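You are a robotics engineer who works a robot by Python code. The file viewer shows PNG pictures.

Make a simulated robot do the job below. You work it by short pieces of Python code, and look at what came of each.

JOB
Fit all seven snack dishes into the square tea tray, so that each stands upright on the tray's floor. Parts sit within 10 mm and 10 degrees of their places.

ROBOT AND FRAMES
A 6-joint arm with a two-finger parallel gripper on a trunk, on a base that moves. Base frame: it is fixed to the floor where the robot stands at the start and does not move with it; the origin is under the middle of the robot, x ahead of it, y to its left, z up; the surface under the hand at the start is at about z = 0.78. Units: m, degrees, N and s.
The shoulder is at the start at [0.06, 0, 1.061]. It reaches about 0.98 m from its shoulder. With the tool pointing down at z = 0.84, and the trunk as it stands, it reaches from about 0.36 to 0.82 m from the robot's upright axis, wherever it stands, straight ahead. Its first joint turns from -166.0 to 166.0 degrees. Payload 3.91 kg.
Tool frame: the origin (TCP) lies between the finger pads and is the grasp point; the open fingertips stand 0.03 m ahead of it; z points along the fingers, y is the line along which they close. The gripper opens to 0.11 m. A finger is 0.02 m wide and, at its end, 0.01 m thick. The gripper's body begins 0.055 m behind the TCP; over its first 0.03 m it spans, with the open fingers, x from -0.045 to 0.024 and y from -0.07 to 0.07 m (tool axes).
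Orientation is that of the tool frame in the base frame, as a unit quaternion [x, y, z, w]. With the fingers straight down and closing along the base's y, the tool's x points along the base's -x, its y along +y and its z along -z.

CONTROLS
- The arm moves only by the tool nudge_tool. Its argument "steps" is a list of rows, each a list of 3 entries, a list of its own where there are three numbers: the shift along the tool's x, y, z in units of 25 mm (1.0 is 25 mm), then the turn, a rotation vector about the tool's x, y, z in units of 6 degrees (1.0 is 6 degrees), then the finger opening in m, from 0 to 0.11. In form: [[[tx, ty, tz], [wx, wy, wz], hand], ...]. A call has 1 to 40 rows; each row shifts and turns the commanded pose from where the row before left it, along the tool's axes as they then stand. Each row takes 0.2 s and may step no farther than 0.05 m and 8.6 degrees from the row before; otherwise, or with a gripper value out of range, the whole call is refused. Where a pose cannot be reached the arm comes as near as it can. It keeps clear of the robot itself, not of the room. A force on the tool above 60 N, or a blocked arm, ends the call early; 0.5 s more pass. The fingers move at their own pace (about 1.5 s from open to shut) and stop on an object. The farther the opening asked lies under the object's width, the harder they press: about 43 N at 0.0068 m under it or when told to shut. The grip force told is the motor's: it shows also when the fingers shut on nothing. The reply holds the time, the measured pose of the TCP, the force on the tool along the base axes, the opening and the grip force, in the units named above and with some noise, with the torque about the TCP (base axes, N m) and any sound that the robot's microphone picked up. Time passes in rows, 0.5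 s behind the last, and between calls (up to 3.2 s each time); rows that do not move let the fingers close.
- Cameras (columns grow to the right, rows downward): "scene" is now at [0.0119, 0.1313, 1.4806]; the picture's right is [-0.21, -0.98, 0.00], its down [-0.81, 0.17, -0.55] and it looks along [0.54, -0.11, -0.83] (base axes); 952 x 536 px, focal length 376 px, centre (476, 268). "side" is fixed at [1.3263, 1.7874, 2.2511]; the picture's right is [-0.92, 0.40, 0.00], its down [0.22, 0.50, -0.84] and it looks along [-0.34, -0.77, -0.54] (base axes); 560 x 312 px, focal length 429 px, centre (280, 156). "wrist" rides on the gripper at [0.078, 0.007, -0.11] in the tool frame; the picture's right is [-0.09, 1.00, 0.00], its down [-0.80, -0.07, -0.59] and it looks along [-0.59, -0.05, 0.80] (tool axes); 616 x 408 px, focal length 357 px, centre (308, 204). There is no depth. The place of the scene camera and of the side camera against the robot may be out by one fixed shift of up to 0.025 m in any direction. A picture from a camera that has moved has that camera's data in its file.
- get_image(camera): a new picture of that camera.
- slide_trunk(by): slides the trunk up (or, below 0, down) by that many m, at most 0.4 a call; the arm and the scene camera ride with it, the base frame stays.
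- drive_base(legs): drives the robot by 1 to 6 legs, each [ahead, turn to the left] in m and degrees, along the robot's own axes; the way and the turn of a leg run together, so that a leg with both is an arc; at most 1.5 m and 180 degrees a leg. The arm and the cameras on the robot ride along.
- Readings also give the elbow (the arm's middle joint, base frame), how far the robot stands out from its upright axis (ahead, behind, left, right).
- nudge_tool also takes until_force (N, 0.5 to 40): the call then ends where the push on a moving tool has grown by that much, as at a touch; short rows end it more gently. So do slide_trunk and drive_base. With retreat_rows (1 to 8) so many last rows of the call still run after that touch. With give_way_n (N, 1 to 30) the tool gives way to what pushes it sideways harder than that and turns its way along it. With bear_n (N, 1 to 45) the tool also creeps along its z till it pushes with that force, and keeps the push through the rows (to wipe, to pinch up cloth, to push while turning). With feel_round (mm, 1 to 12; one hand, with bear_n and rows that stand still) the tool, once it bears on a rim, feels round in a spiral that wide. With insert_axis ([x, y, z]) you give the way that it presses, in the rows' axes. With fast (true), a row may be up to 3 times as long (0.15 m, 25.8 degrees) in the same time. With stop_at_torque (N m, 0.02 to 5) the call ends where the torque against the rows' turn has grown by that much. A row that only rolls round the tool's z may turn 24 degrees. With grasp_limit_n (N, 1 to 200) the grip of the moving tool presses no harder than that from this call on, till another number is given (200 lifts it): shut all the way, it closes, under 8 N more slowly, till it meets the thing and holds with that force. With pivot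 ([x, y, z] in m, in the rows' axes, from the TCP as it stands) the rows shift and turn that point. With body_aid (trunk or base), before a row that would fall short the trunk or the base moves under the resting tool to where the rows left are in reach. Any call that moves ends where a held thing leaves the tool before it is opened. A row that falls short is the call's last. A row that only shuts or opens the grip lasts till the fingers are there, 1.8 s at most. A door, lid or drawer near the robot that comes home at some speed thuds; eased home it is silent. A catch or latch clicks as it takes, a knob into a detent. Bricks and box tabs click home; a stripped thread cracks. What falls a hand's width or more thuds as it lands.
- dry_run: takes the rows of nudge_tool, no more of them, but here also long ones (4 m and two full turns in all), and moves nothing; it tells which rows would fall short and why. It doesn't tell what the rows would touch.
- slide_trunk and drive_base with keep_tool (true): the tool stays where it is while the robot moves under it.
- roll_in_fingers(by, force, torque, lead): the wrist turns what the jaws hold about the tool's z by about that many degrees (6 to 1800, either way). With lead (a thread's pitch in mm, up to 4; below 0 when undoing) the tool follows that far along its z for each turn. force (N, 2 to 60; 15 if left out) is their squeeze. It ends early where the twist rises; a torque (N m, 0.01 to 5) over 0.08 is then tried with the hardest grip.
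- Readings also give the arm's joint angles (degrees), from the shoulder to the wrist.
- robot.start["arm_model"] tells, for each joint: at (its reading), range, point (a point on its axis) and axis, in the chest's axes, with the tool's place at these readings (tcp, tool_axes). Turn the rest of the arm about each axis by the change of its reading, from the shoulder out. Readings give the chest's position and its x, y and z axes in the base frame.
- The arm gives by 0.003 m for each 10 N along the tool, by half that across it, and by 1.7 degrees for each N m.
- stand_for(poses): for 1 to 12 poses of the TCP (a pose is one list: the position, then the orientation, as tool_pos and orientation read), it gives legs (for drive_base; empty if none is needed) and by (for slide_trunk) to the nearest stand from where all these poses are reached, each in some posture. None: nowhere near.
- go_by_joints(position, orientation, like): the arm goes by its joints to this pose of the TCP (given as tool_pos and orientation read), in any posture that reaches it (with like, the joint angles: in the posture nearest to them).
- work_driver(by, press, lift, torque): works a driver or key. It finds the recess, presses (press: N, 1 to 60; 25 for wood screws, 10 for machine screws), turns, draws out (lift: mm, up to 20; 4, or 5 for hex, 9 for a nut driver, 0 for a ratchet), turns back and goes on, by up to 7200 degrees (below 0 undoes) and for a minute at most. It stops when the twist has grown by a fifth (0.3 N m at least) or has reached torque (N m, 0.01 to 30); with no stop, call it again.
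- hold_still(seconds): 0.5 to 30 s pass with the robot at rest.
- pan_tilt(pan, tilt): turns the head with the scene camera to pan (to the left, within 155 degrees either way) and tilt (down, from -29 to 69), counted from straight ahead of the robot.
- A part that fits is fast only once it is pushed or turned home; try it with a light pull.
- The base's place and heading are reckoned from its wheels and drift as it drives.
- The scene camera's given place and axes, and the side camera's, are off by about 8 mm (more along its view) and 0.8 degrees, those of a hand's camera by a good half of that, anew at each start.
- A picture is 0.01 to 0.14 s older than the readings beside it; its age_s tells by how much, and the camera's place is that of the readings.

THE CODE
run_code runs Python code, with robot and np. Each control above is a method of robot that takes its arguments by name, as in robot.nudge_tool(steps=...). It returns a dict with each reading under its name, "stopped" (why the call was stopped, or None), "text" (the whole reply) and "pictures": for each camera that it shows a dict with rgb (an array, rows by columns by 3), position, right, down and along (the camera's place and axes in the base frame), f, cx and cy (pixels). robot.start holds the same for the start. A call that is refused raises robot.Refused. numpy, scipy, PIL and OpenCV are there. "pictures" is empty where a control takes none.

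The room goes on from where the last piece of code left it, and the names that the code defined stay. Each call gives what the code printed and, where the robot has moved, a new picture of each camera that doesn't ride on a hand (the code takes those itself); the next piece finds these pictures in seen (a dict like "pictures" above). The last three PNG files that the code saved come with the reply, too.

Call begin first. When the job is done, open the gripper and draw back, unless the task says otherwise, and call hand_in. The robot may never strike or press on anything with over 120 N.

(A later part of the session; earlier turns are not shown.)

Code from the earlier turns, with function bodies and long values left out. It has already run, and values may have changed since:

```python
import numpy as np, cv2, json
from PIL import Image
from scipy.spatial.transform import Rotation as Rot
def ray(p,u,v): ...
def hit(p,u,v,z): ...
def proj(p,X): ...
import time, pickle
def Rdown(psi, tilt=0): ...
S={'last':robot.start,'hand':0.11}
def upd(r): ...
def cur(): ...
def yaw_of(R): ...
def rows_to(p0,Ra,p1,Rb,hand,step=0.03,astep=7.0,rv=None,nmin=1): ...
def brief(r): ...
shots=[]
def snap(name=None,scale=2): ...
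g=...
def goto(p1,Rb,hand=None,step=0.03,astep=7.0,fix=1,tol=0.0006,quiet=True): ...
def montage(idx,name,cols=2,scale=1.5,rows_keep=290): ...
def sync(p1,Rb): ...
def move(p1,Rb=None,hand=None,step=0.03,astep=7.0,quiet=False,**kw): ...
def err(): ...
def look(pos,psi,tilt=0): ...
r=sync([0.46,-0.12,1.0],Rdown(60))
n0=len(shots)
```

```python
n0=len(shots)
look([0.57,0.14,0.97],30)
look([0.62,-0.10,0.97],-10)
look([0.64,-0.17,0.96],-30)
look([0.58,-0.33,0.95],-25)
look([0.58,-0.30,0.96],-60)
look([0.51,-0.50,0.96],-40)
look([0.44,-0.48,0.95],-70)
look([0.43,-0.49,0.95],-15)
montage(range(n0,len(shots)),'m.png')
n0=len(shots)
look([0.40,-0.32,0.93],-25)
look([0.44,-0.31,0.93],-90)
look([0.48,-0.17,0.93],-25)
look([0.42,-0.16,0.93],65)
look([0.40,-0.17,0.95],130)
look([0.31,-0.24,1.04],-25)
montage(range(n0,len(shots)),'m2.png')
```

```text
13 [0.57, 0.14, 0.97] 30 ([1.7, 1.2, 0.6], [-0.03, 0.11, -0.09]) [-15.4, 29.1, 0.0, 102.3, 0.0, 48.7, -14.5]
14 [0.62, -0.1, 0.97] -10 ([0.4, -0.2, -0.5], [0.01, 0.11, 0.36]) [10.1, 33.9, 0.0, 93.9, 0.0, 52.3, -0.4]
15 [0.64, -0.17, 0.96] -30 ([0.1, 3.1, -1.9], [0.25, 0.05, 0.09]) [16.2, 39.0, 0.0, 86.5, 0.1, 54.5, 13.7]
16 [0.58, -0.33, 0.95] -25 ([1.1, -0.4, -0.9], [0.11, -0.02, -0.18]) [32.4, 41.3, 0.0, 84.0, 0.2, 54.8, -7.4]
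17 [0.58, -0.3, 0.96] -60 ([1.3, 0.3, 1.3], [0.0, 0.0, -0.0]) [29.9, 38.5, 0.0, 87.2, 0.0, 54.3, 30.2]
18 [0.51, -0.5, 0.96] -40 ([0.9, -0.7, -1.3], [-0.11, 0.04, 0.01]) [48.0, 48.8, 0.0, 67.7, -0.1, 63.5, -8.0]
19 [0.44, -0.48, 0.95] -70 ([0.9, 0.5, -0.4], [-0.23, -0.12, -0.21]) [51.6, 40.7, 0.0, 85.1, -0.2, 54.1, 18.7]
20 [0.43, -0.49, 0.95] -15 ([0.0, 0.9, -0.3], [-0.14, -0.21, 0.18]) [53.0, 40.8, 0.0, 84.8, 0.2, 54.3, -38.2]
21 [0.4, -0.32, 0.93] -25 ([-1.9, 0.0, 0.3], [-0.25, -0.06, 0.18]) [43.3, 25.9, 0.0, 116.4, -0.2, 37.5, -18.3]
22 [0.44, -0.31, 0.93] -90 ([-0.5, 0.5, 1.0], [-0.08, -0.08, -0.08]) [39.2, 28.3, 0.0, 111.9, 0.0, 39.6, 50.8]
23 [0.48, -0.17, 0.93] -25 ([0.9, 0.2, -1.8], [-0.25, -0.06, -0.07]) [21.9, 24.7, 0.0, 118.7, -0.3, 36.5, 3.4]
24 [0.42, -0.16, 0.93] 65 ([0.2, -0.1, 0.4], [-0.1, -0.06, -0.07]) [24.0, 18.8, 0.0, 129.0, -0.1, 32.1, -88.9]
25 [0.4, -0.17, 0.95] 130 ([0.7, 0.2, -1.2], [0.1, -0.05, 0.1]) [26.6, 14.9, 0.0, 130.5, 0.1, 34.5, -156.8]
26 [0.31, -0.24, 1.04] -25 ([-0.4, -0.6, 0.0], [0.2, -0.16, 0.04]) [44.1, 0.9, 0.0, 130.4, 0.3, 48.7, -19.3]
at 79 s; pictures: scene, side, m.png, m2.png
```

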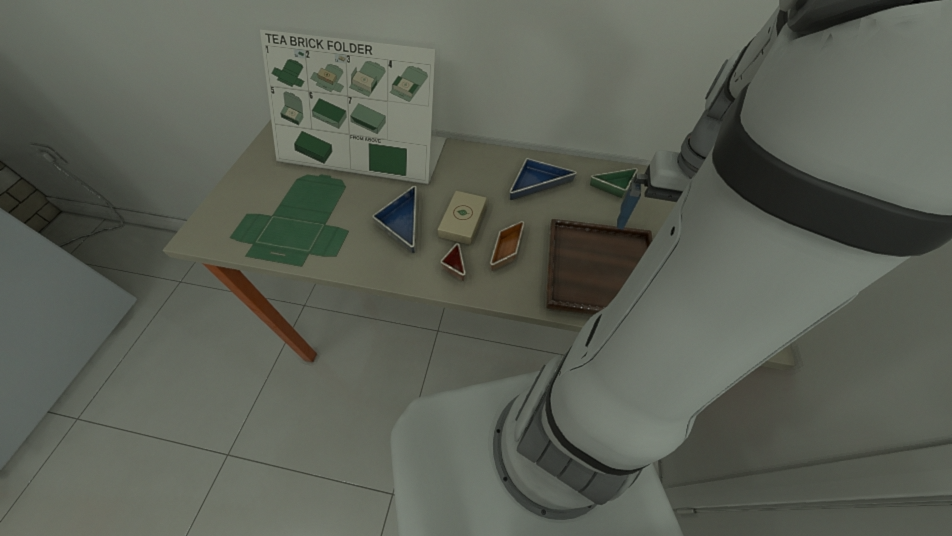

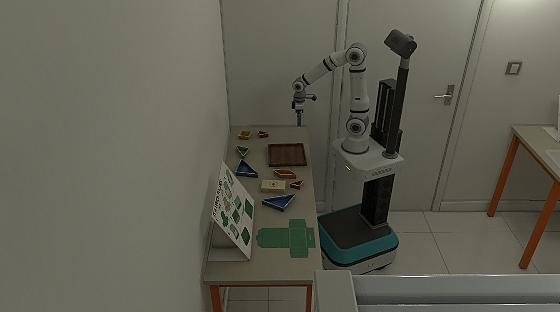

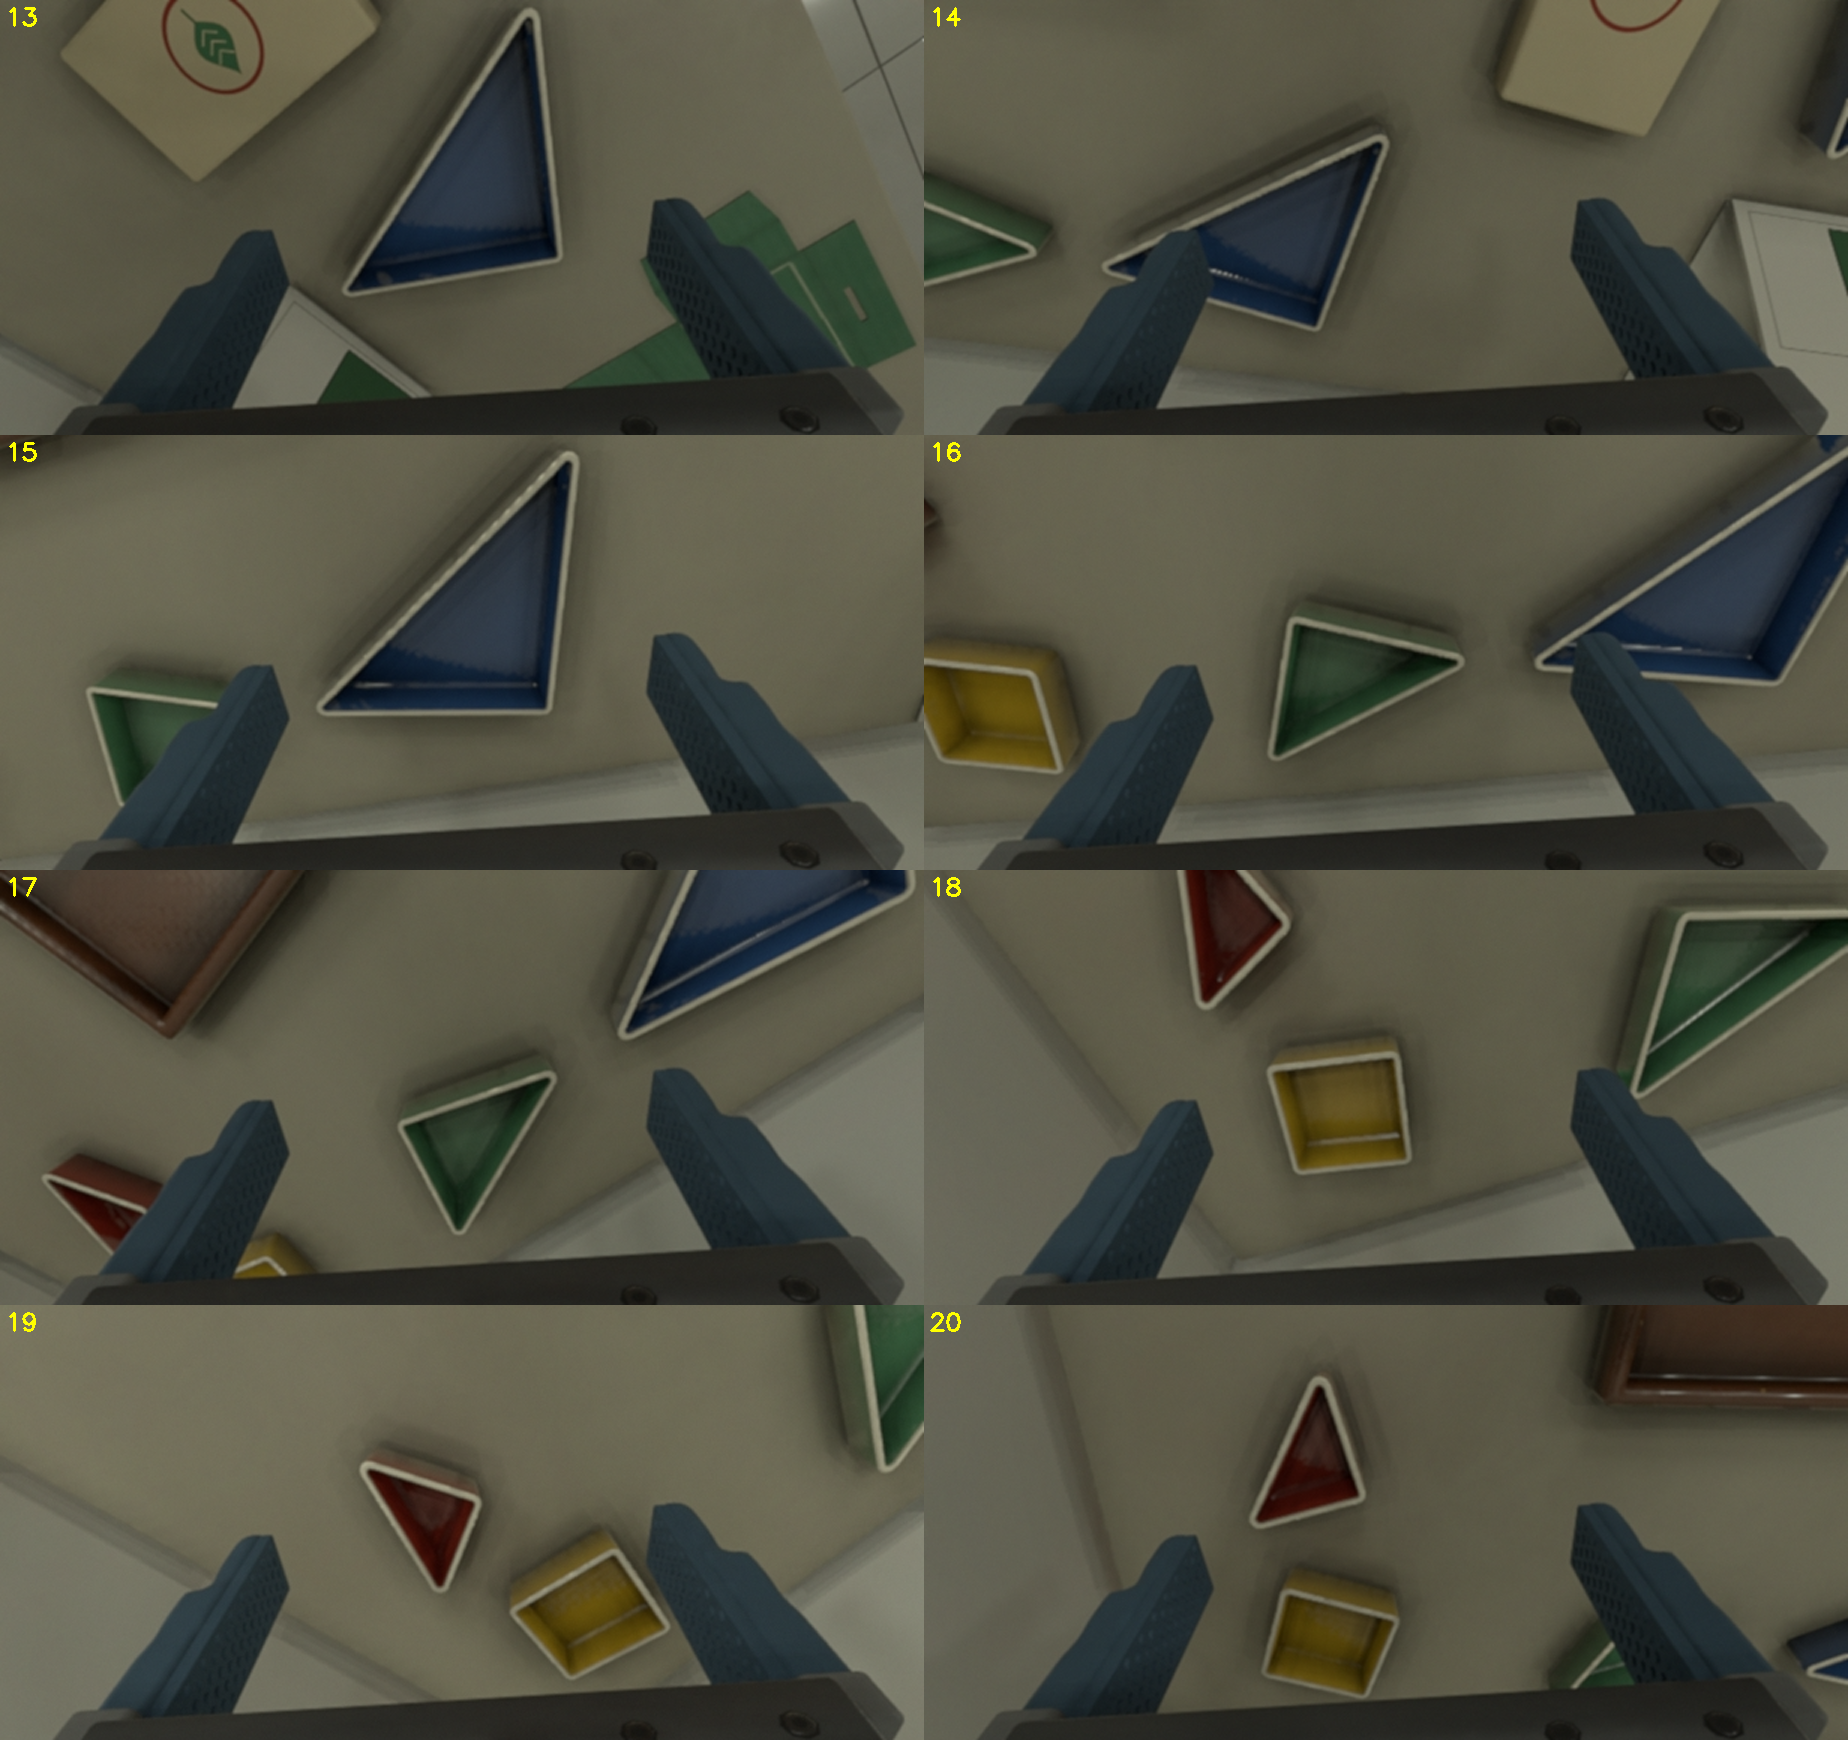

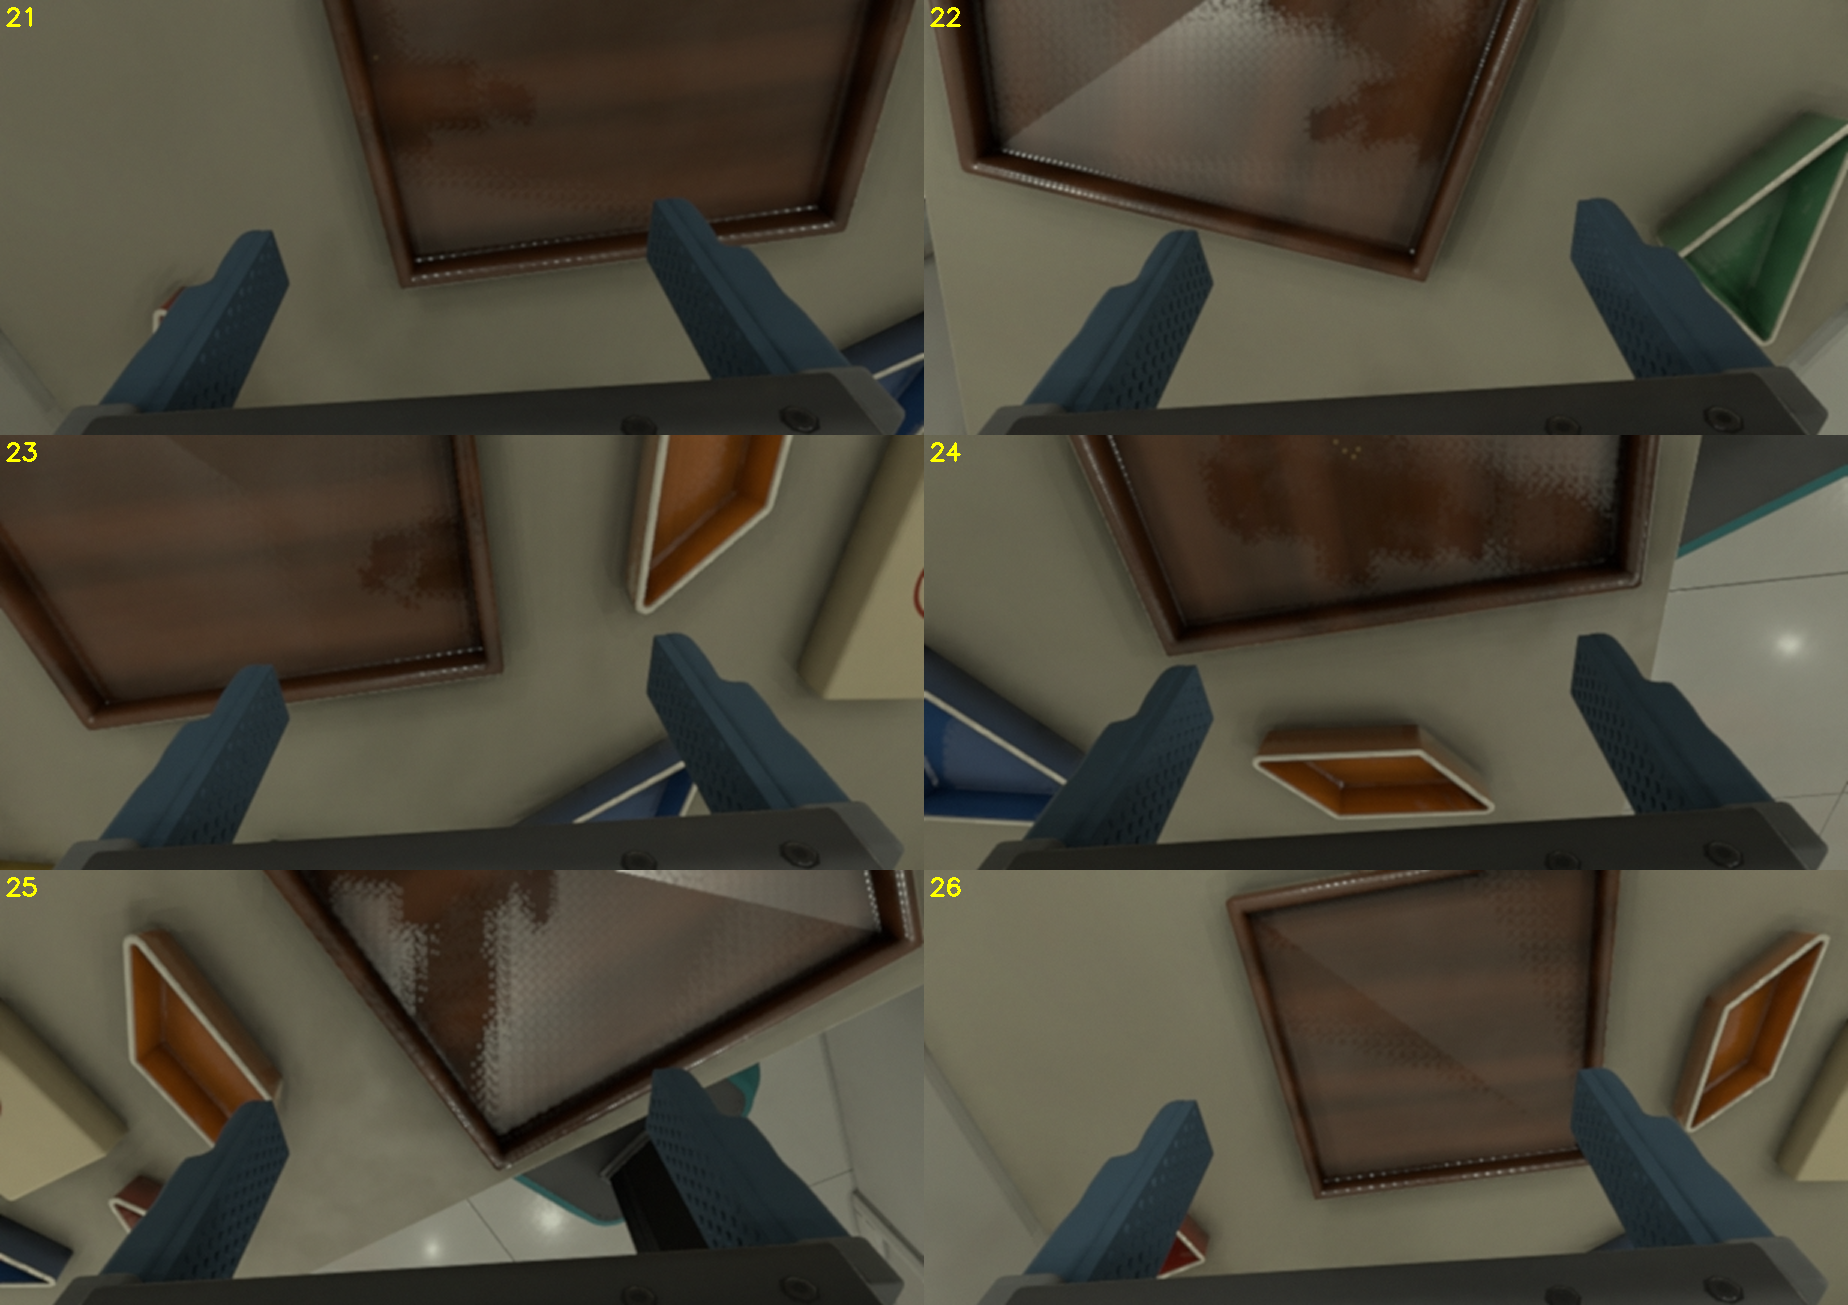

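```python
from scipy.optimize import least_squares
from scipy.ndimage import map_coordinates
pickle.dump(shots,open('shots.pkl','wb'))
mask=np.ones((408,616),np.uint8)
cv2.fillPoly(mask,[np.array([(0,408),(0,330),(40,268),(65,264),(120,186),(140,182),(158,150),(186,149),(197,190),(160,268),(466,248),(427,174),(431,128),(460,128),(484,158),(502,162),(570,242),(584,242),(616,280),(616,408)])],0)
def camfix(p,c):
    Rc=np.stack([p['right'],p['down'],p['along']],1)
    U,_,Vt=np.linalg.svd(Rc);Rc=U@Vt
    return p['position']+Rc@c[:3], Rc@Rot.from_rotvec(c[3:6]).as_matrix()
def projc(p,X,c):
    o,Rc=camfix(p,c); Y=(np.asarray(X,float)-o)@Rc
    xy=Y[...,:2]/Y[...,2:3]; r2=(xy**2).sum(-1,keepdims=True)
    return xy*(1+c[7]*r2)*p['f']*(1+c[6])+np.array([p['cx']+c[8],p['cy']+c[9]])
def rayc(p,uv,c):
    o,Rc=camfix(p,c); xd=(np.asarray(uv,float)-np.array([p['cx']+c[8],p['cy']+c[9]]))/(p['f']*(1+c[6])); xy=xd.copy()
    for _ in range(6): xy=xd/(1+c[7]*(xy**2).sum(-1,keepdims=True))
    d=np.concatenate([xy,np.ones_like(xy[...,:1])],-1)@Rc.T
    return o,d
def hitc(p,uv,z,c):
    o,d=rayc(p,uv,c); return o+d*((z-o[2])/d[...,2:3])
C=np.zeros(10); C[8:]=-0.5
init={'orange':(8,[(458,47),(336,100),(298,261),(399,224)]),'redA':(11,[(497,132),(447,240),(367,83)]),'blueA':(13,[(559,257),(346,292),(530,12)]),
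'blueB':(15,[(548,275),(320,276),(572,20)]),'green':(16,[(370,185),(538,226),(349,322)]),'yellow':(18,[(347,200),(472,184),(484,290),(374,301)]),'redB':(20,[(438,193),(330,219),(396,73)])}
# rough rim height from orange corners seen from opposite sides
for z in (0.80,0.805,0.81,0.815,0.82):
    a=hitc(shots[7],np.array([(292,124),(485,91),(578,171),(400,197)])/1.5,z,C)
    b=hitc(shots[10],np.array([(1524-924,745-435),(1373-924,765-435),(1288-924,714-435),(1450-924,692-435)])/1.5,z,C)
    print(z,a.mean(0).round(4),b.mean(0).round(4))
zr=0.81
D={k:hitc(shots[i],np.array(v)/1.5,zr,C)[:,:2] for k,(i,v) in init.items()}
for k,v in D.items():
    a=0.5*np.sum(v[:,0]*np.roll(v[:,1],-1)-v[:,1]*np.roll(v[:,0],-1))
    if a<0: D[k]=np.vstack([v[:1],v[:0:-1]])
    print(k,D[k].round(4).tolist(),np.linalg.norm(D[k]-np.roll(D[k],-1,0),axis=1).round(4))
def overlay(i,polys,z,c,scale=1.5):
    p=shots[i]; im=cv2.resize(p['rgb'][:290],None,fx=scale,fy=scale,interpolation=cv2.INTER_CUBIC)
    for k,v in polys.items():
        X=np.c_[v,np.full(len(v),z)] if v.shape[1]==2 else v
        o,Rc=camfix(p,c)
        if ((X-o)@Rc[:,2]).min()<0.03: continue
        uv=(projc(p,X,c)+0.5)*scale-0.5
        if np.abs(uv).max()>5000: continue
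        cv2.polylines(im,[(uv*16).round().astype(np.int32)],True,(255,0,255),1,cv2.LINE_AA,4)
    cv2.putText(im,str(i),(5,25),0,0.8,(255,255,0),2)
    return im
def grid(ims,name,cols=2):
    ims=list(ims)
    while len(ims)%cols: ims.append(np.zeros_like(ims[0]))
    Image.fromarray(np.vstack([np.hstack(ims[i:i+cols]) for i in range(0,len(ims),cols)])).save(name)
grid([overlay(i,D,zr,C) for i in (5,6,7,10,12,17)],'m.png')
```

```text
0.8 [ 0.488  -0.0529  0.8   ] [ 0.4799 -0.0653  0.8   ]
0.805 [ 0.4868 -0.0543  0.805 ] [ 0.4817 -0.0623  0.805 ]
0.81 [ 0.4856 -0.0557  0.81  ] [ 0.4835 -0.0592  0.81  ]
0.815 [ 0.4844 -0.057   0.815 ] [ 0.4853 -0.0561  0.815 ]
0.82 [ 0.4832 -0.0584  0.82  ] [ 0.4871 -0.0531  0.82  ]
orange [[0.4378, -0.0094], [0.4547, -0.0664], [0.5367, -0.1066], [0.5193, -0.048]] [0.0595 0.0913 0.0612 0.0902]
redA [[0.4651, 0.0945], [0.424, 0.0542], [0.5038, 0.0516]] [0.0576 0.0799 0.0578]
blueA [[0.625, 0.2297], [0.5202, 0.1513], [0.7023, 0.1232]] [0.1309 0.1843 0.1315]
blueB [[0.743, -0.1797], [0.634, -0.1063], [0.668, -0.2881]] [0.1314 0.185  0.1318]
green [[0.5853, -0.3849], [0.6494, -0.4468], [0.6482, -0.3226]] [0.0891 0.1242 0.0885]
yellow [[0.4977, -0.5759], [0.55, -0.6169], [0.5909, -0.5644], [0.538, -0.5227]] [0.0665 0.0666 0.0674 0.0667]
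redB [[0.4596, -0.5124], [0.4003, -0.5089], [0.454, -0.5704]] [0.0594 0.0816 0.0583]
at 79 s; pictures: m.png
```

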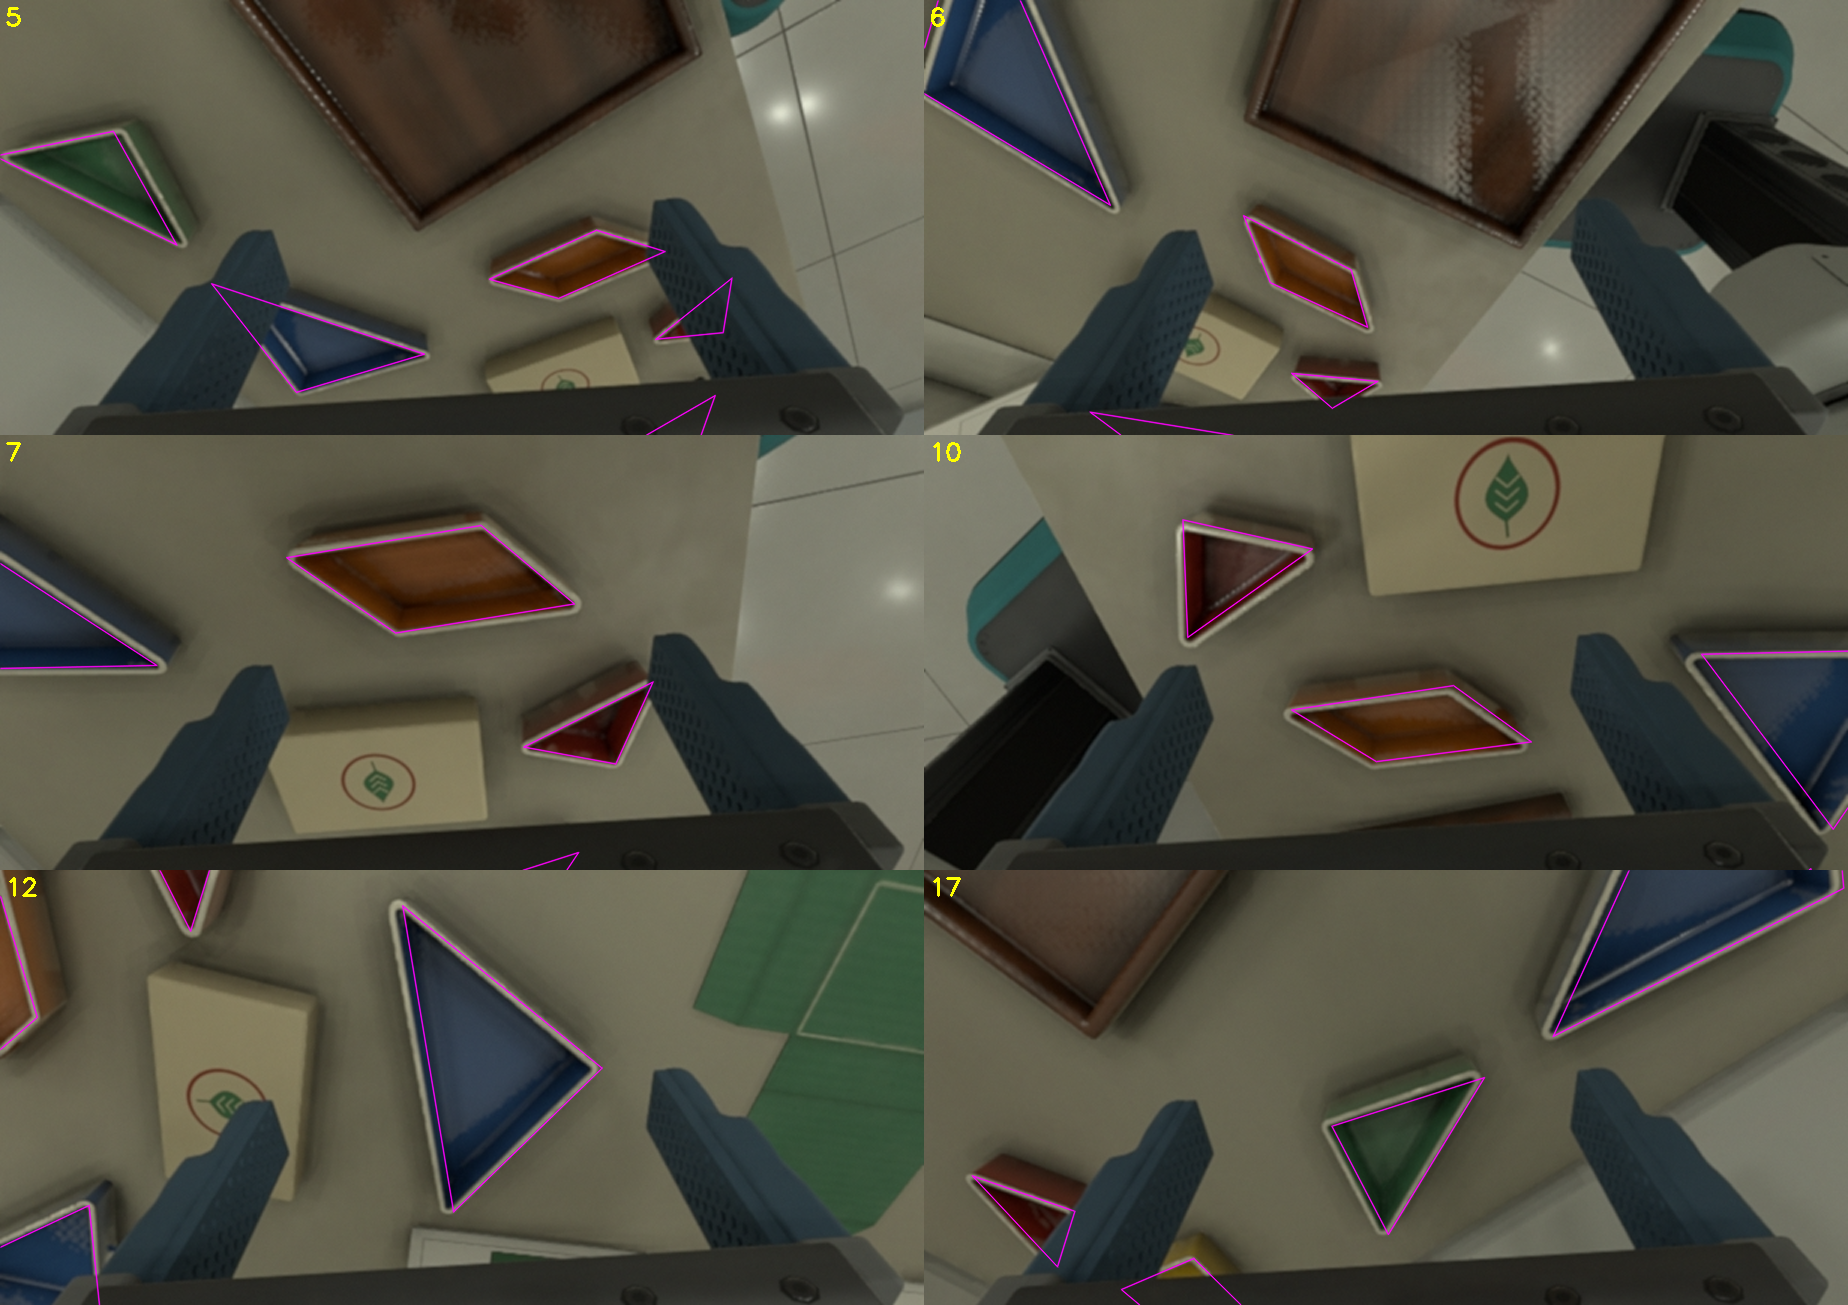

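```python
def white(p):
    if 'wh' not in p:
        a=p['rgb'].astype(np.float32); p['wh']=cv2.GaussianBlur(a.mean(2),(0,0),0.6)
    return p['wh']
def ridge_pts(p,A,B,c,win=7,msk=None,margin=0.009,ds=0.003):
    # A,B 3D ends of a rim edge -> ridge pixels
    if msk is None: msk=mask
    L=np.linalg.norm(B-A); 
    ts=np.arange(margin,L-margin+1e-9,ds)/L
    X=A+ts[:,None]*(B-A); o,Rc=camfix(p,c)
    Y=(X-o)@Rc
    ok=(Y[:,2]>0.03)&(np.abs(Y[:,0])<Y[:,2]*1.0)&(np.abs(Y[:,1])<Y[:,2]*0.7)
    if not ok.any(): return np.zeros((0,2)),np.zeros(0)
    X=X[ok]; uv=projc(p,X,c); t=projc(p,X+(B-A)*1e-3,c)-uv; t/=np.linalg.norm(t,axis=1)[:,None]; n=np.c_[-t[:,1],t[:,0]]
    W=white(p); out=[]; wd=[]
    s=np.arange(-win-5,win+5.01,0.25)
    for q,nn,tt in zip(uv,n,t):
        P=q+s[:,None]*nn
        if P[:,0].min()<1 or P[:,0].max()>W.shape[1]-2 or P[:,1].min()<1 or P[:,1].max()>W.shape[0]-2: continue
        if not msk[P[:,1].round().astype(int),P[:,0].round().astype(int)][12:-12].all(): continue
        pr=np.mean([map_coordinates(W,[(P+k*tt)[:,1],(P+k*tt)[:,0]],order=1) for k in(-1,0,1)],0)
        inner=np.abs(s)<=win; j=np.argmax(np.where(inner,pr,-1))
        if abs(s[j])>=win-0.1: continue
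        g=np.gradient(pr)
        l0=max(j-20,1); r0=min(j+21,len(s)-1)
        if pr[j]-pr[l0:j].min()<22 or pr[j]-pr[j:r0].min()<22: continue
        def half(seg):
            lo=seg.min(); th=(seg[0]+lo)/2; k=np.argmax(seg<th); return (k-1+(seg[k-1]-th)/(seg[k-1]-seg[k]))*0.25
        a=s[j]-half(pr[l0:j+1][::-1]); b=s[j]+half(pr[j:r0])
        out.append(q+nn*(a+b)/2); wd.append(b-a)
    return np.array(out).reshape(-1,2),np.array(wd)
def collect(idx,D,Z,c,win):
    obs=[]
    for i in idx:
        for k,v in D.items():
            X=np.c_[v,np.full(len(v),Z[k])]
            for e in range(len(v)):
                uv,wd=ridge_pts(shots[i],X[e],X[(e+1)%len(v)],c,win)
                if len(uv)>=3: obs.append((i,k,e,uv,wd))
    return obs
def line_res(p,uv,A,B,c):
    o,d=rayc(p,uv,c); n=np.cross(A-o,B-o); n/=np.linalg.norm(n)
    return (d@n)/np.linalg.norm(d,axis=1)*p['f']
keys=list(D.keys())
def ba(obs,D,Z,c,free):
    x0=np.concatenate([c[free],[Z[k] for k in keys]]+[D[k].ravel() for k in keys])
    def un(x):
        cc=c.copy(); cc[free]=x[:len(free)]; j=len(free); ZZ=dict(zip(keys,x[j:j+7])); j+=7; DD={}
        for k in keys: n=D[k].size; DD[k]=x[j:j+n].reshape(-1,2); j+=n
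        return cc,ZZ,DD
    def f(x):
        cc,ZZ,DD=un(x); out=[]
        for i,k,e,uv,wd in obs:
            v=DD[k]; out.append(line_res(shots[i],uv[::2],np.r_[v[e],ZZ[k]],np.r_[v[(e+1)%len(v)],ZZ[k]],cc))
        return np.concatenate(out)
    s=least_squares(f,x0,loss='soft_l1',f_scale=0.5,x_scale='jac',max_nfev=15)
    return un(s.x),s
Z={k:0.813 for k in keys}
t0=time.time()
obs=collect(range(len(shots)),D,Z,C,7)
(C1,Z1,D1),s=ba(obs,D,Z,C,[0,1,2,3,4,5]); print(len(obs),np.sqrt(np.mean(s.fun**2)),np.median(abs(s.fun)),C1.round(4),{k:round(v,4) for k,v in Z1.items()},time.time()-t0)
obs=collect(range(len(shots)),D1,Z1,C1,3)
(C1,Z1,D1),s=ba(obs,D1,Z1,C1,[0,1,2,3,4,5]); print(len(obs),np.sqrt(np.mean(s.fun**2)),np.median(abs(s.fun)),C1.round(4),{k:round(v,4) for k,v in Z1.items()},time.time()-t0)
(C2,Z2,D2),s=ba(obs,D1,Z1,C1,[0,1,2,3,4,5,6,7,8,9]); print(len(obs),np.sqrt(np.mean(s.fun**2)),np.median(abs(s.fun)),C2.round(4),{k:round(v,4) for k,v in Z2.items()},time.time()-t0)
for DD in (D1,D2):
  for k,v in DD.items(): print(k,v.round(4).tolist(),np.linalg.norm(v-np.roll(v,-1,0),axis=1).round(4))
```

```text
165 0.737651315414123 0.35345366302878345 [-2.0e-04 -1.3e-03 -1.9e-03  5.1e-03  2.4e-03 -2.6e-03  0.0e+00  0.0e+00
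 -5.0e-01 -5.0e-01] {'orange': np.float64(0.8082), 'redA': np.float64(0.8077), 'blueA': np.float64(0.8104), 'blueB': np.float64(0.8085), 'green': np.float64(0.8094), 'yellow': np.float64(0.8094), 'redB': np.float64(0.8096)} 36.907816886901855
192 0.663832307618984 0.3423663416336595 [-1.0e-04 -5.3e-03  3.7e-03  6.2e-03  2.3e-03 -2.4e-03  0.0e+00  0.0e+00
 -5.0e-01 -5.0e-01] {'orange': np.float64(0.8008), 'redA': np.float64(0.8005), 'blueA': np.float64(0.8028), 'blueB': np.float64(0.8011), 'green': np.float64(0.8018), 'yellow': np.float64(0.8023), 'redB': np.float64(0.8023)} 57.596718549728394
192 0.6467232465554322 0.33242583324117614 [ 8.0000e-04 -6.0000e-04 -8.0000e-04  6.3000e-03  6.0000e-03 -2.4000e-03
 -5.2000e-03  5.0000e-04  2.1045e+00 -3.0570e-01] {'orange': np.float64(0.8085), 'redA': np.float64(0.8082), 'blueA': np.float64(0.8105), 'blueB': np.float64(0.8086), 'green': np.float64(0.8096), 'yellow': np.float64(0.8093), 'redB': np.float64(0.8099)} 74.88141417503357
orange [[0.4313, -0.0043], [0.4516, -0.067], [0.5379, -0.111], [0.5173, -0.0481]] [0.0658 0.0969 0.0662 0.0965]
redA [[0.4629, 0.0965], [0.4159, 0.0522], [0.5072, 0.0495]] [0.0646 0.0914 0.0647]
blueA [[0.6213, 0.2291], [0.5109, 0.148], [0.703, 0.1181]] [0.137  0.1944 0.1378]
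blueB [[0.7421, -0.1777], [0.6284, -0.1], [0.6643, -0.2911]] [0.1377 0.1945 0.1376]
green [[0.5793, -0.3831], [0.6473, -0.4488], [0.6457, -0.3146]] [0.0945 0.1341 0.0954]
yellow [[0.4942, -0.5732], [0.548, -0.6147], [0.5898, -0.5613], [0.5357, -0.5193]] [0.0678 0.0678 0.0684 0.068 ]
redB [[0.4572, -0.5105], [0.3932, -0.5059], [0.4525, -0.5744]] [0.0641 0.0907 0.0641]
orange [[0.4315, -0.0044], [0.4517, -0.067], [0.5378, -0.111], [0.5173, -0.0481]] [0.0658 0.0967 0.0662 0.0963]
redA [[0.4629, 0.0964], [0.416, 0.0521], [0.5073, 0.0494]] [0.0645 0.0913 0.0646]
blueA [[0.6212, 0.229], [0.5109, 0.148], [0.7026, 0.1181]] [0.1368 0.194  0.1376]
blueB [[0.7421, -0.1778], [0.6285, -0.0999], [0.6644, -0.2912]] [0.1377 0.1946 0.1374]
green [[0.5792, -0.3831], [0.6473, -0.4486], [0.6456, -0.3144]] [0.0944 0.1342 0.0955]
yellow [[0.4943, -0.5736], [0.5481, -0.6152], [0.5899, -0.5617], [0.5359, -0.5195]] [0.068  0.0679 0.0685 0.0682]
redB [[0.4573, -0.5106], [0.3933, -0.5059], [0.4527, -0.5747]] [0.0642 0.0908 0.0642]
at 79 s; pictures: none, as the robot has not moved
```

```python
# fix the gauge along tool z (camera offset along tool z = 0 for now)
p=shots[7]; Rc=np.stack([p['right'],p['down'],p['along']],1); zt=Rc.T@np.array([0,0,-1.])
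sft=C1[:3]@zt; C=C1.copy(); C[:3]-=sft*zt; Z={k:v+sft for k,v in Z1.items()}; D=D1
print(sft,C.round(4),Z)
zr=np.mean(list(Z.values()))
# rim widths
ws=[]
for i,k,e,uv,wd in obs:
    v=D[k]; A=np.r_[v[e],Z[k]];B=np.r_[v[(e+1)%len(v)],Z[k]]; M=(A+B)/2; o,Rc=camfix(shots[i],C)
    t=(B-A)/np.linalg.norm(B-A); n=np.cross(t,[0,0,1]); d=(M-o)/np.linalg.norm(M-o)
    if abs(d@n)<0.25 and np.linalg.norm(M-o)<0.29:
        a=projc(shots[i],np.array([M,M+t*1e-3,M+n*1e-3]),C); tt=a[1]-a[0]; tt/=np.linalg.norm(tt); ws.append(np.median(wd)/abs(np.cross(tt,a[2]-a[0])))
print(np.round(ws,2))
def rect(i,ctr,ang,half,z,res=0.0004,c=None):
    if c is None:c=C
    p=shots[i] if isinstance(i,int) else i
    g=np.arange(-half,half,res); U,V=np.meshgrid(g,g); a=np.radians(ang)
    ex=np.array([np.cos(a),np.sin(a)]); ey=np.array([-np.sin(a),np.cos(a)])
    XY=np.array(ctr)+(-V)[...,None]*ex+(-U)[...,None]*ey   # up = ex, left = ey
    uv=projc(p,np.concatenate([XY,np.full(U.shape+(1,),z)],-1),c).astype(np.float32)
    return cv2.remap(p['rgb'],uv[...,0],uv[...,1],cv2.INTER_CUBIC)
cs={26:[(1229-924,901-870),(1315-924,1198-870)],21:[(402,288),(845,230)],24:[(1168-924,655-435),(1640-924,587-435)],25:[(500,1170-870)],22:[(963-924,170),(1427-924,280)],3:[(257,618-435),(467,786-435)],4:[(1075-924,543-435),(1326-924,738-435),(1551-924,547-435)]}
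for z in (0.79,0.795,0.80):
    print(z,[hitc(shots[i],(np.array(v)+0.5)/1.5-0.5,z,C)[:,:2].round(4).tolist() for i,v in cs.items()])
```

```text
0.006144715866747995 [-1.0e-04 -1.7e-03 -1.2e-03  6.2e-03  2.3e-03 -2.4e-03  0.0e+00  0.0e+00
 -5.0e-01 -5.0e-01] {'orange': np.float64(0.8069657431026089), 'redA': np.float64(0.8066085947892518), 'blueA': np.float64(0.8088957286504467), 'blueB': np.float64(0.8072721743959997), 'green': np.float64(0.8079775073423073), 'yellow': np.float64(0.8084096167144146), 'redB': np.float64(0.8084465636934608)}
[3.47 3.24 3.39 3.28 3.15 2.94 3.23 3.3  3.2  3.23 2.69 3.17 3.22 3.39
 3.27 3.49 3.35 3.58 3.23 3.32 3.51 3.63 3.32]
0.79 [[[0.2421, -0.3113], [0.4578, -0.395]], [[0.4595, -0.3942], [0.5438, -0.1718]], [[0.5404, -0.1758], [0.3191, -0.0901]], [[0.3161, -0.092]], [[0.2338, -0.313], [0.4558, -0.3963]], [[0.3177, -0.0963], [0.2343, -0.312]], [[0.2371, -0.314], [0.4536, -0.3976], [0.5371, -0.1797]]]
0.795 [[[0.2421, -0.3098], [0.4547, -0.3923]], [[0.4568, -0.3919], [0.5395, -0.1739]], [[0.5372, -0.1769], [0.3203, -0.0929]], [[0.3185, -0.0947]], [[0.2381, -0.3113], [0.4556, -0.393]], [[0.3205, -0.0972], [0.2382, -0.31]], [[0.2391, -0.3116], [0.4527, -0.394], [0.5351, -0.179]]]
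0.8 [[[0.242, -0.3083], [0.4517, -0.3896]], [[0.4542, -0.3896], [0.5351, -0.1761]], [[0.534, -0.178], [0.3215, -0.0957]], [[0.3209, -0.0973]], [[0.2423, -0.3097], [0.4554, -0.3896]], [[0.3233, -0.0981], [0.2421, -0.3081]], [[0.241, -0.3091], [0.4518, -0.3904], [0.5331, -0.1783]]]
at 79 s; pictures: none, as the robot has not moved
```

```python
def sq(ctr,ang,h,z):
    a=np.radians(ang); ex=np.array([np.cos(a),np.sin(a)]); ey=np.array([-np.sin(a),np.cos(a)])
    return np.array([np.r_[np.array(ctr)+sx*h*ex+sy*h*ey,z] for sx,sy in((-1,-1),(1,-1),(1,1),(-1,1))])
def tray_edge_pts(p,A,B,c,win=5):
    L=np.linalg.norm(B-A); ts=np.arange(0.012,L-0.012,0.005)/L; X=A+ts[:,None]*(B-A); o,Rc=camfix(p,c); Y=(X-o)@Rc
    ok=(Y[:,2]>0.03)&(np.abs(Y[:,0])<Y[:,2])&(np.abs(Y[:,1])<Y[:,2]*0.7); X=X[ok]
    if len(X)==0: return np.zeros((0,2))
    t=(B-A)/L; nw=np.cross(t,[0,0,1])
    uv=projc(p,X,c); tt=projc(p,X+t*1e-3,c)-uv; tt/=np.linalg.norm(tt,axis=1)[:,None]; n=np.c_[-tt[:,1],tt[:,0]]
    n*=np.sign(((projc(p,X+nw*1e-3,c)-uv)*n).sum(1))[:,None]
    a=p['rgb'].astype(np.float32); W=cv2.GaussianBlur(a[...,1],(0,0),0.7); out=[]; s=np.arange(-win-2,win+2.01,0.25)
    for q,nn,t2 in zip(uv,n,tt):
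        P=q+s[:,None]*nn
        if P[:,0].min()<2 or P[:,0].max()>613 or P[:,1].min()<2 or P[:,1].max()>405: continue
        if not mask[P[:,1].round().astype(int),P[:,0].round().astype(int)].all(): continue
        pr=np.mean([map_coordinates(W,[(P+k*t2)[:,1],(P+k*t2)[:,0]],order=1) for k in(-2,-1,0,1,2)],0)
        g=np.convolve(np.gradient(pr),np.ones(5)/5,'same'); j=np.argmax(np.where(abs(s)<=win,g,-9))
        if g[j]*4>4 and abs(s[j])<win: out.append(q+nn*s[j])
    return np.array(out).reshape(-1,2)
def fit_tray(idx,T,fixshape=False):
  for win in(5,3):
    Q=sq(T[:2],T[2],T[3],T[4]); ob=[]
    for i in idx:
        o,_=camfix(shots[i],C)
        for e in range(4):
            A,B=Q[e],Q[(e+1)%4]; nw=np.cross(B-A,[0,0,1]); nw/=np.linalg.norm(nw)
            if (o-A)@nw>-0.01: continue
            uv=tray_edge_pts(shots[i],A,B,C,win)
            if len(uv)>4: ob.append((i,e,uv))
    def f(x):
        x=np.r_[x,T[len(x):]]
        Q=sq(x[:2],x[2],x[3],x[4]); return np.concatenate([line_res(shots[i],uv,Q[e],Q[(e+1)%4],C) for i,e,uv in ob])
    s=least_squares(f,T[:3] if fixshape else T,loss='soft_l1',f_scale=0.5,x_scale='jac'); T=np.r_[s.x,T[len(s.x):]]
  print('tray',T.round(4),len(ob),np.median(abs(s.fun)).round(2))
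  return T
T=fit_tray([0,1,2,3,4,5,6,8,9,17,20,21,22,23,24,25,26],np.array([0.3875,-0.2435,-20.9,0.114,0.799]))
def crop(i,X,hw=45,sc=8,polys=()):
    p=shots[i]; u,v=projc(p,X,C).round().astype(int); u0=int(np.clip(u-hw,0,616-2*hw)); v0=int(np.clip(v-hw,0,408-2*hw))
    im=cv2.resize(p['rgb'][v0:v0+2*hw,u0:u0+2*hw],None,fx=sc,fy=sc,interpolation=cv2.INTER_CUBIC)
    im=(255*(im/255.)**0.6).astype(np.uint8)
    for Q,col in polys:
        for e in range(len(Q)):
            Xs=Q[e]+np.linspace(0,1,60)[:,None]*(Q[(e+1)%len(Q)]-Q[e])
            for q in (projc(p,Xs,C)-[u0,v0]+0.5)*sc-0.5:
                if abs(q).max()<3000: cv2.circle(im,tuple(map(int,q.round())),1,col,-1)
    return im
Q=sq(T[:2],T[2],T[3],T[4])
pl=[(Q,(255,0,255)),(sq(T[:2],T[2],0.105,T[4]),(0,255,255)),(sq(T[:2],T[2],0.105,0.785),(255,255,0))]
grid([crop(21,Q[1],polys=pl),crop(23,Q[2],polys=pl),crop(25,Q[3],polys=pl),crop(22,Q[0],polys=pl)],'m.png')
```

```text
tray [  0.3877  -0.2434 -20.8018   0.1141   0.8007] 37 0.46
at 79 s; pictures: m.png
```

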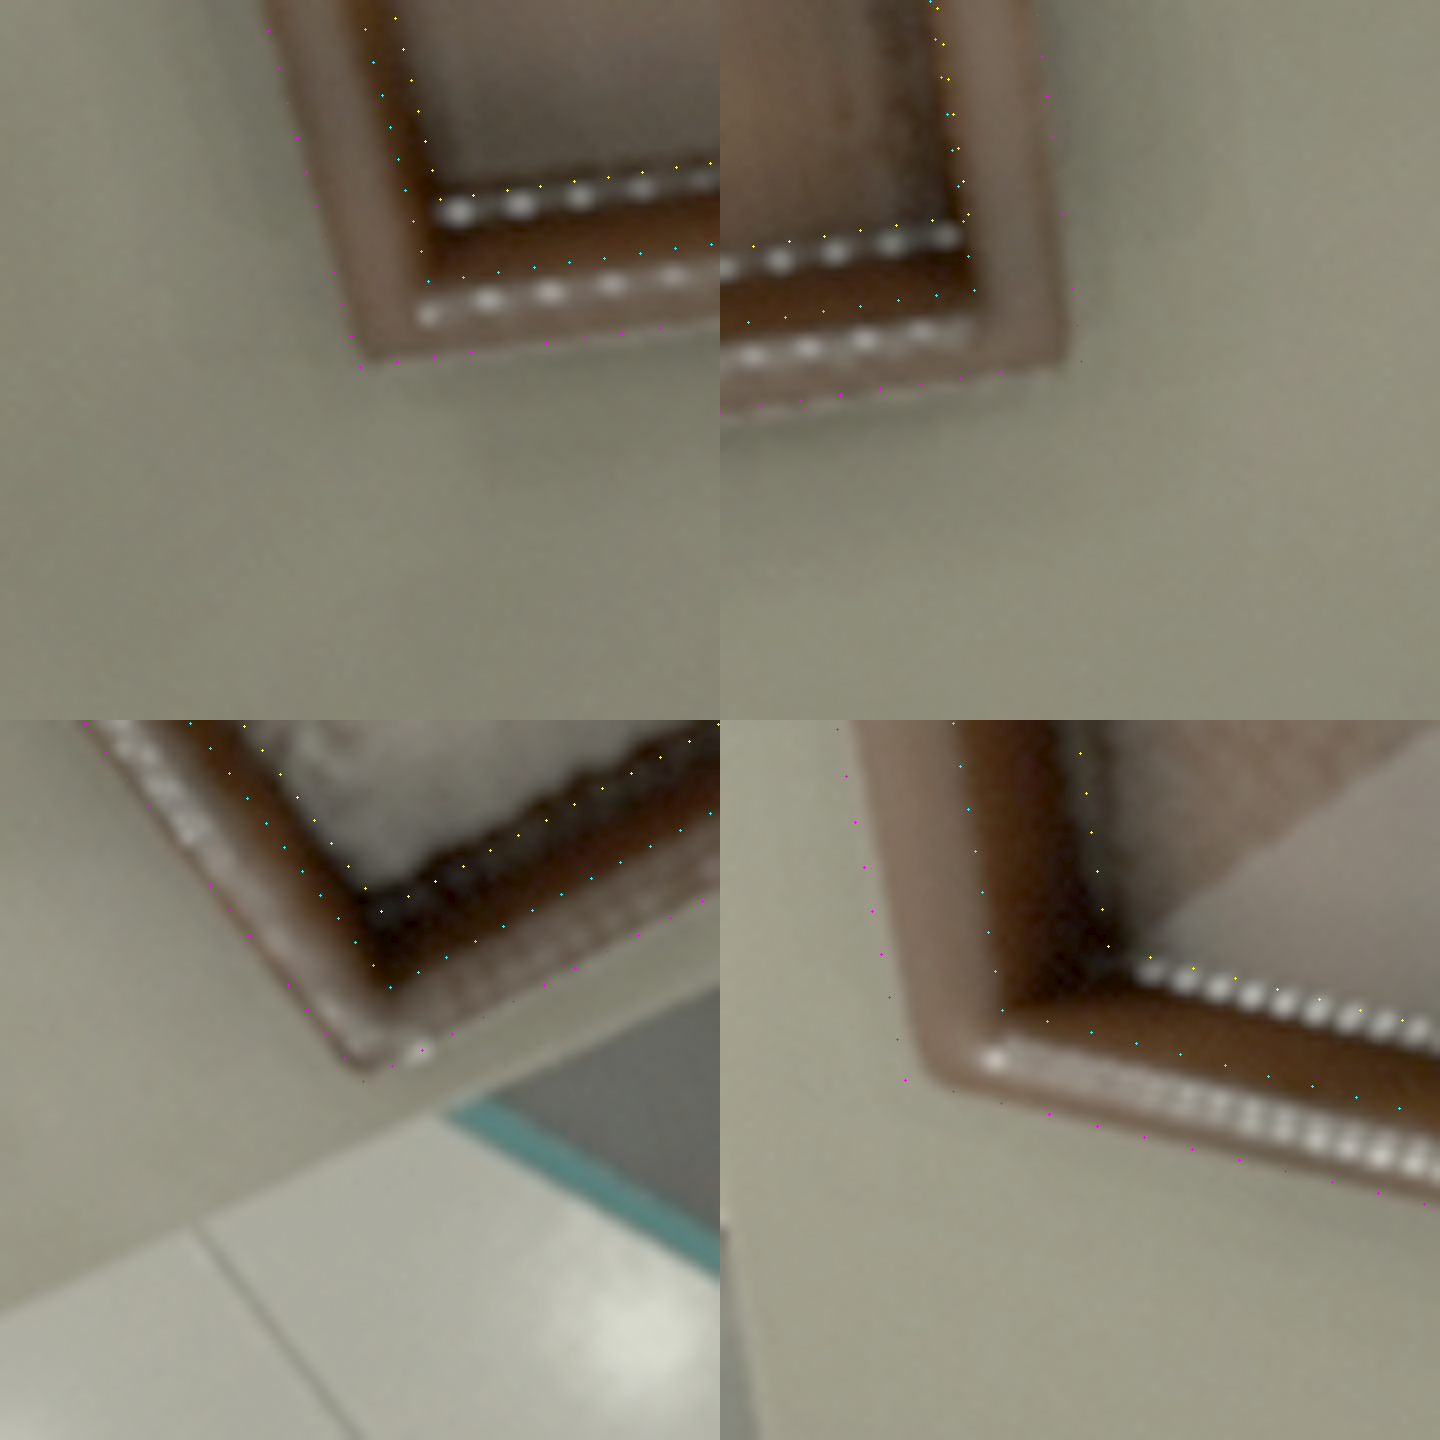

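```python
def grip(h,n=1,**kw):
    S['hand']=h
    r=upd(robot.nudge_tool(steps=[[[0,0,0],[0,0,0],h]]*n,**kw)); return r
move([0.565,-0.29,0.92],Rdown(-25),quiet=True)
n0=len(shots)
for h in (0.11,0.06,0.025,0.0):
    r=grip(h); r=upd(robot.hold_still(seconds=0.6)); snap(); print(r['opening'],r['finger_force'])
montage(range(n0,len(shots)),'m.png')
def touch(dz,f=3,step=0.002,**kw):
    p0,R=S['cmd']; n=int(np.ceil(dz/step))
    t=R.inv().apply([0,0,-dz/n])/0.025
    r=upd(robot.nudge_tool(steps=[[t.tolist(),[0,0,0],S['hand']]]*n,until_force=f,**kw))
    if r['stopped']: S['cmd']=cur()
    else: S['cmd']=(p0+[0,0,-dz],R)
    brief(r); return r
move([0.565,-0.29,0.825],Rdown(-25))
r=touch(0.025,step=0.001)
r=upd(robot.hold_still(seconds=0.6)); brief(r)
move([0.565,-0.29,0.88],Rdown(-25)); print(err())
```

```text
0.1098 0.1
0.0604 0.0
0.0249 0.1
0.0001 32.2
t 88.4 pos [0.565, -0.2892, 0.8272] yaw -24.96 zax [0.0009, 0.0039, -1.0] F [0.2, -0.5, 0.2] M [-0.01, 0.0, 0.0] open 0.0001 ff 33.4 stop None J [30.0, 48.3, 0.0, 93.5, 0.3, 38.3, -5.3]
    ["joints allow a turn about the tool's z of: [170.0, -160.0]"]
t 92.5 pos [0.5638, -0.2904, 0.8123] yaw -24.96 zax [0.0009, 0.0039, -1.0] F [0.6, 0.3, 1.6] M [0.01, 0.02, 0.05] open 0.0001 ff 32.4 stop stopped in row 18: the force on the tool changed by as much as was asked; the commanded pose now lies on the row's line, as far along as the tool got J [30.0, 50.0, 0.0, 93.3, 0.3, 36.7, -5.3]
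    ["joints allow a turn about the tool's z of: [170.0, -160.0]", "stopped in row 18: the force on the tool changed by as much as was asked; the commanded pose now lies on the row's line, as far along as the tool got"]
t 93.1 pos [0.5638, -0.2904, 0.8123] yaw -24.96 zax [0.0009, 0.0039, -1.0] F [-0.5, -0.3, 0.6] M [-0.01, 0.04, -0.01] open 0.0001 ff 32.8 stop None J [30.0, 50.0, 0.0, 93.3, 0.3, 36.7, -5.3]
    ['mean force: [-0.24, 0.09, 0.88]']
t 94.2 pos [0.5659, -0.2899, 0.8773] yaw -24.96 zax [0.0007, -0.0063, -1.0] F [-0.1, 0.4, -0.5] M [0.04, 0.0, -0.01] open 0.0001 ff 32.8 stop None J [29.8, 43.3, 0.0, 93.7, -0.4, 42.8, -4.6]
    ["joints allow a turn about the tool's z of: [170.0, -160.0]"]
([0.9, 0.1, -2.7], [-0.36, -0.04, 0.04])
at 94 s; pictures: scene, side, m.png
```

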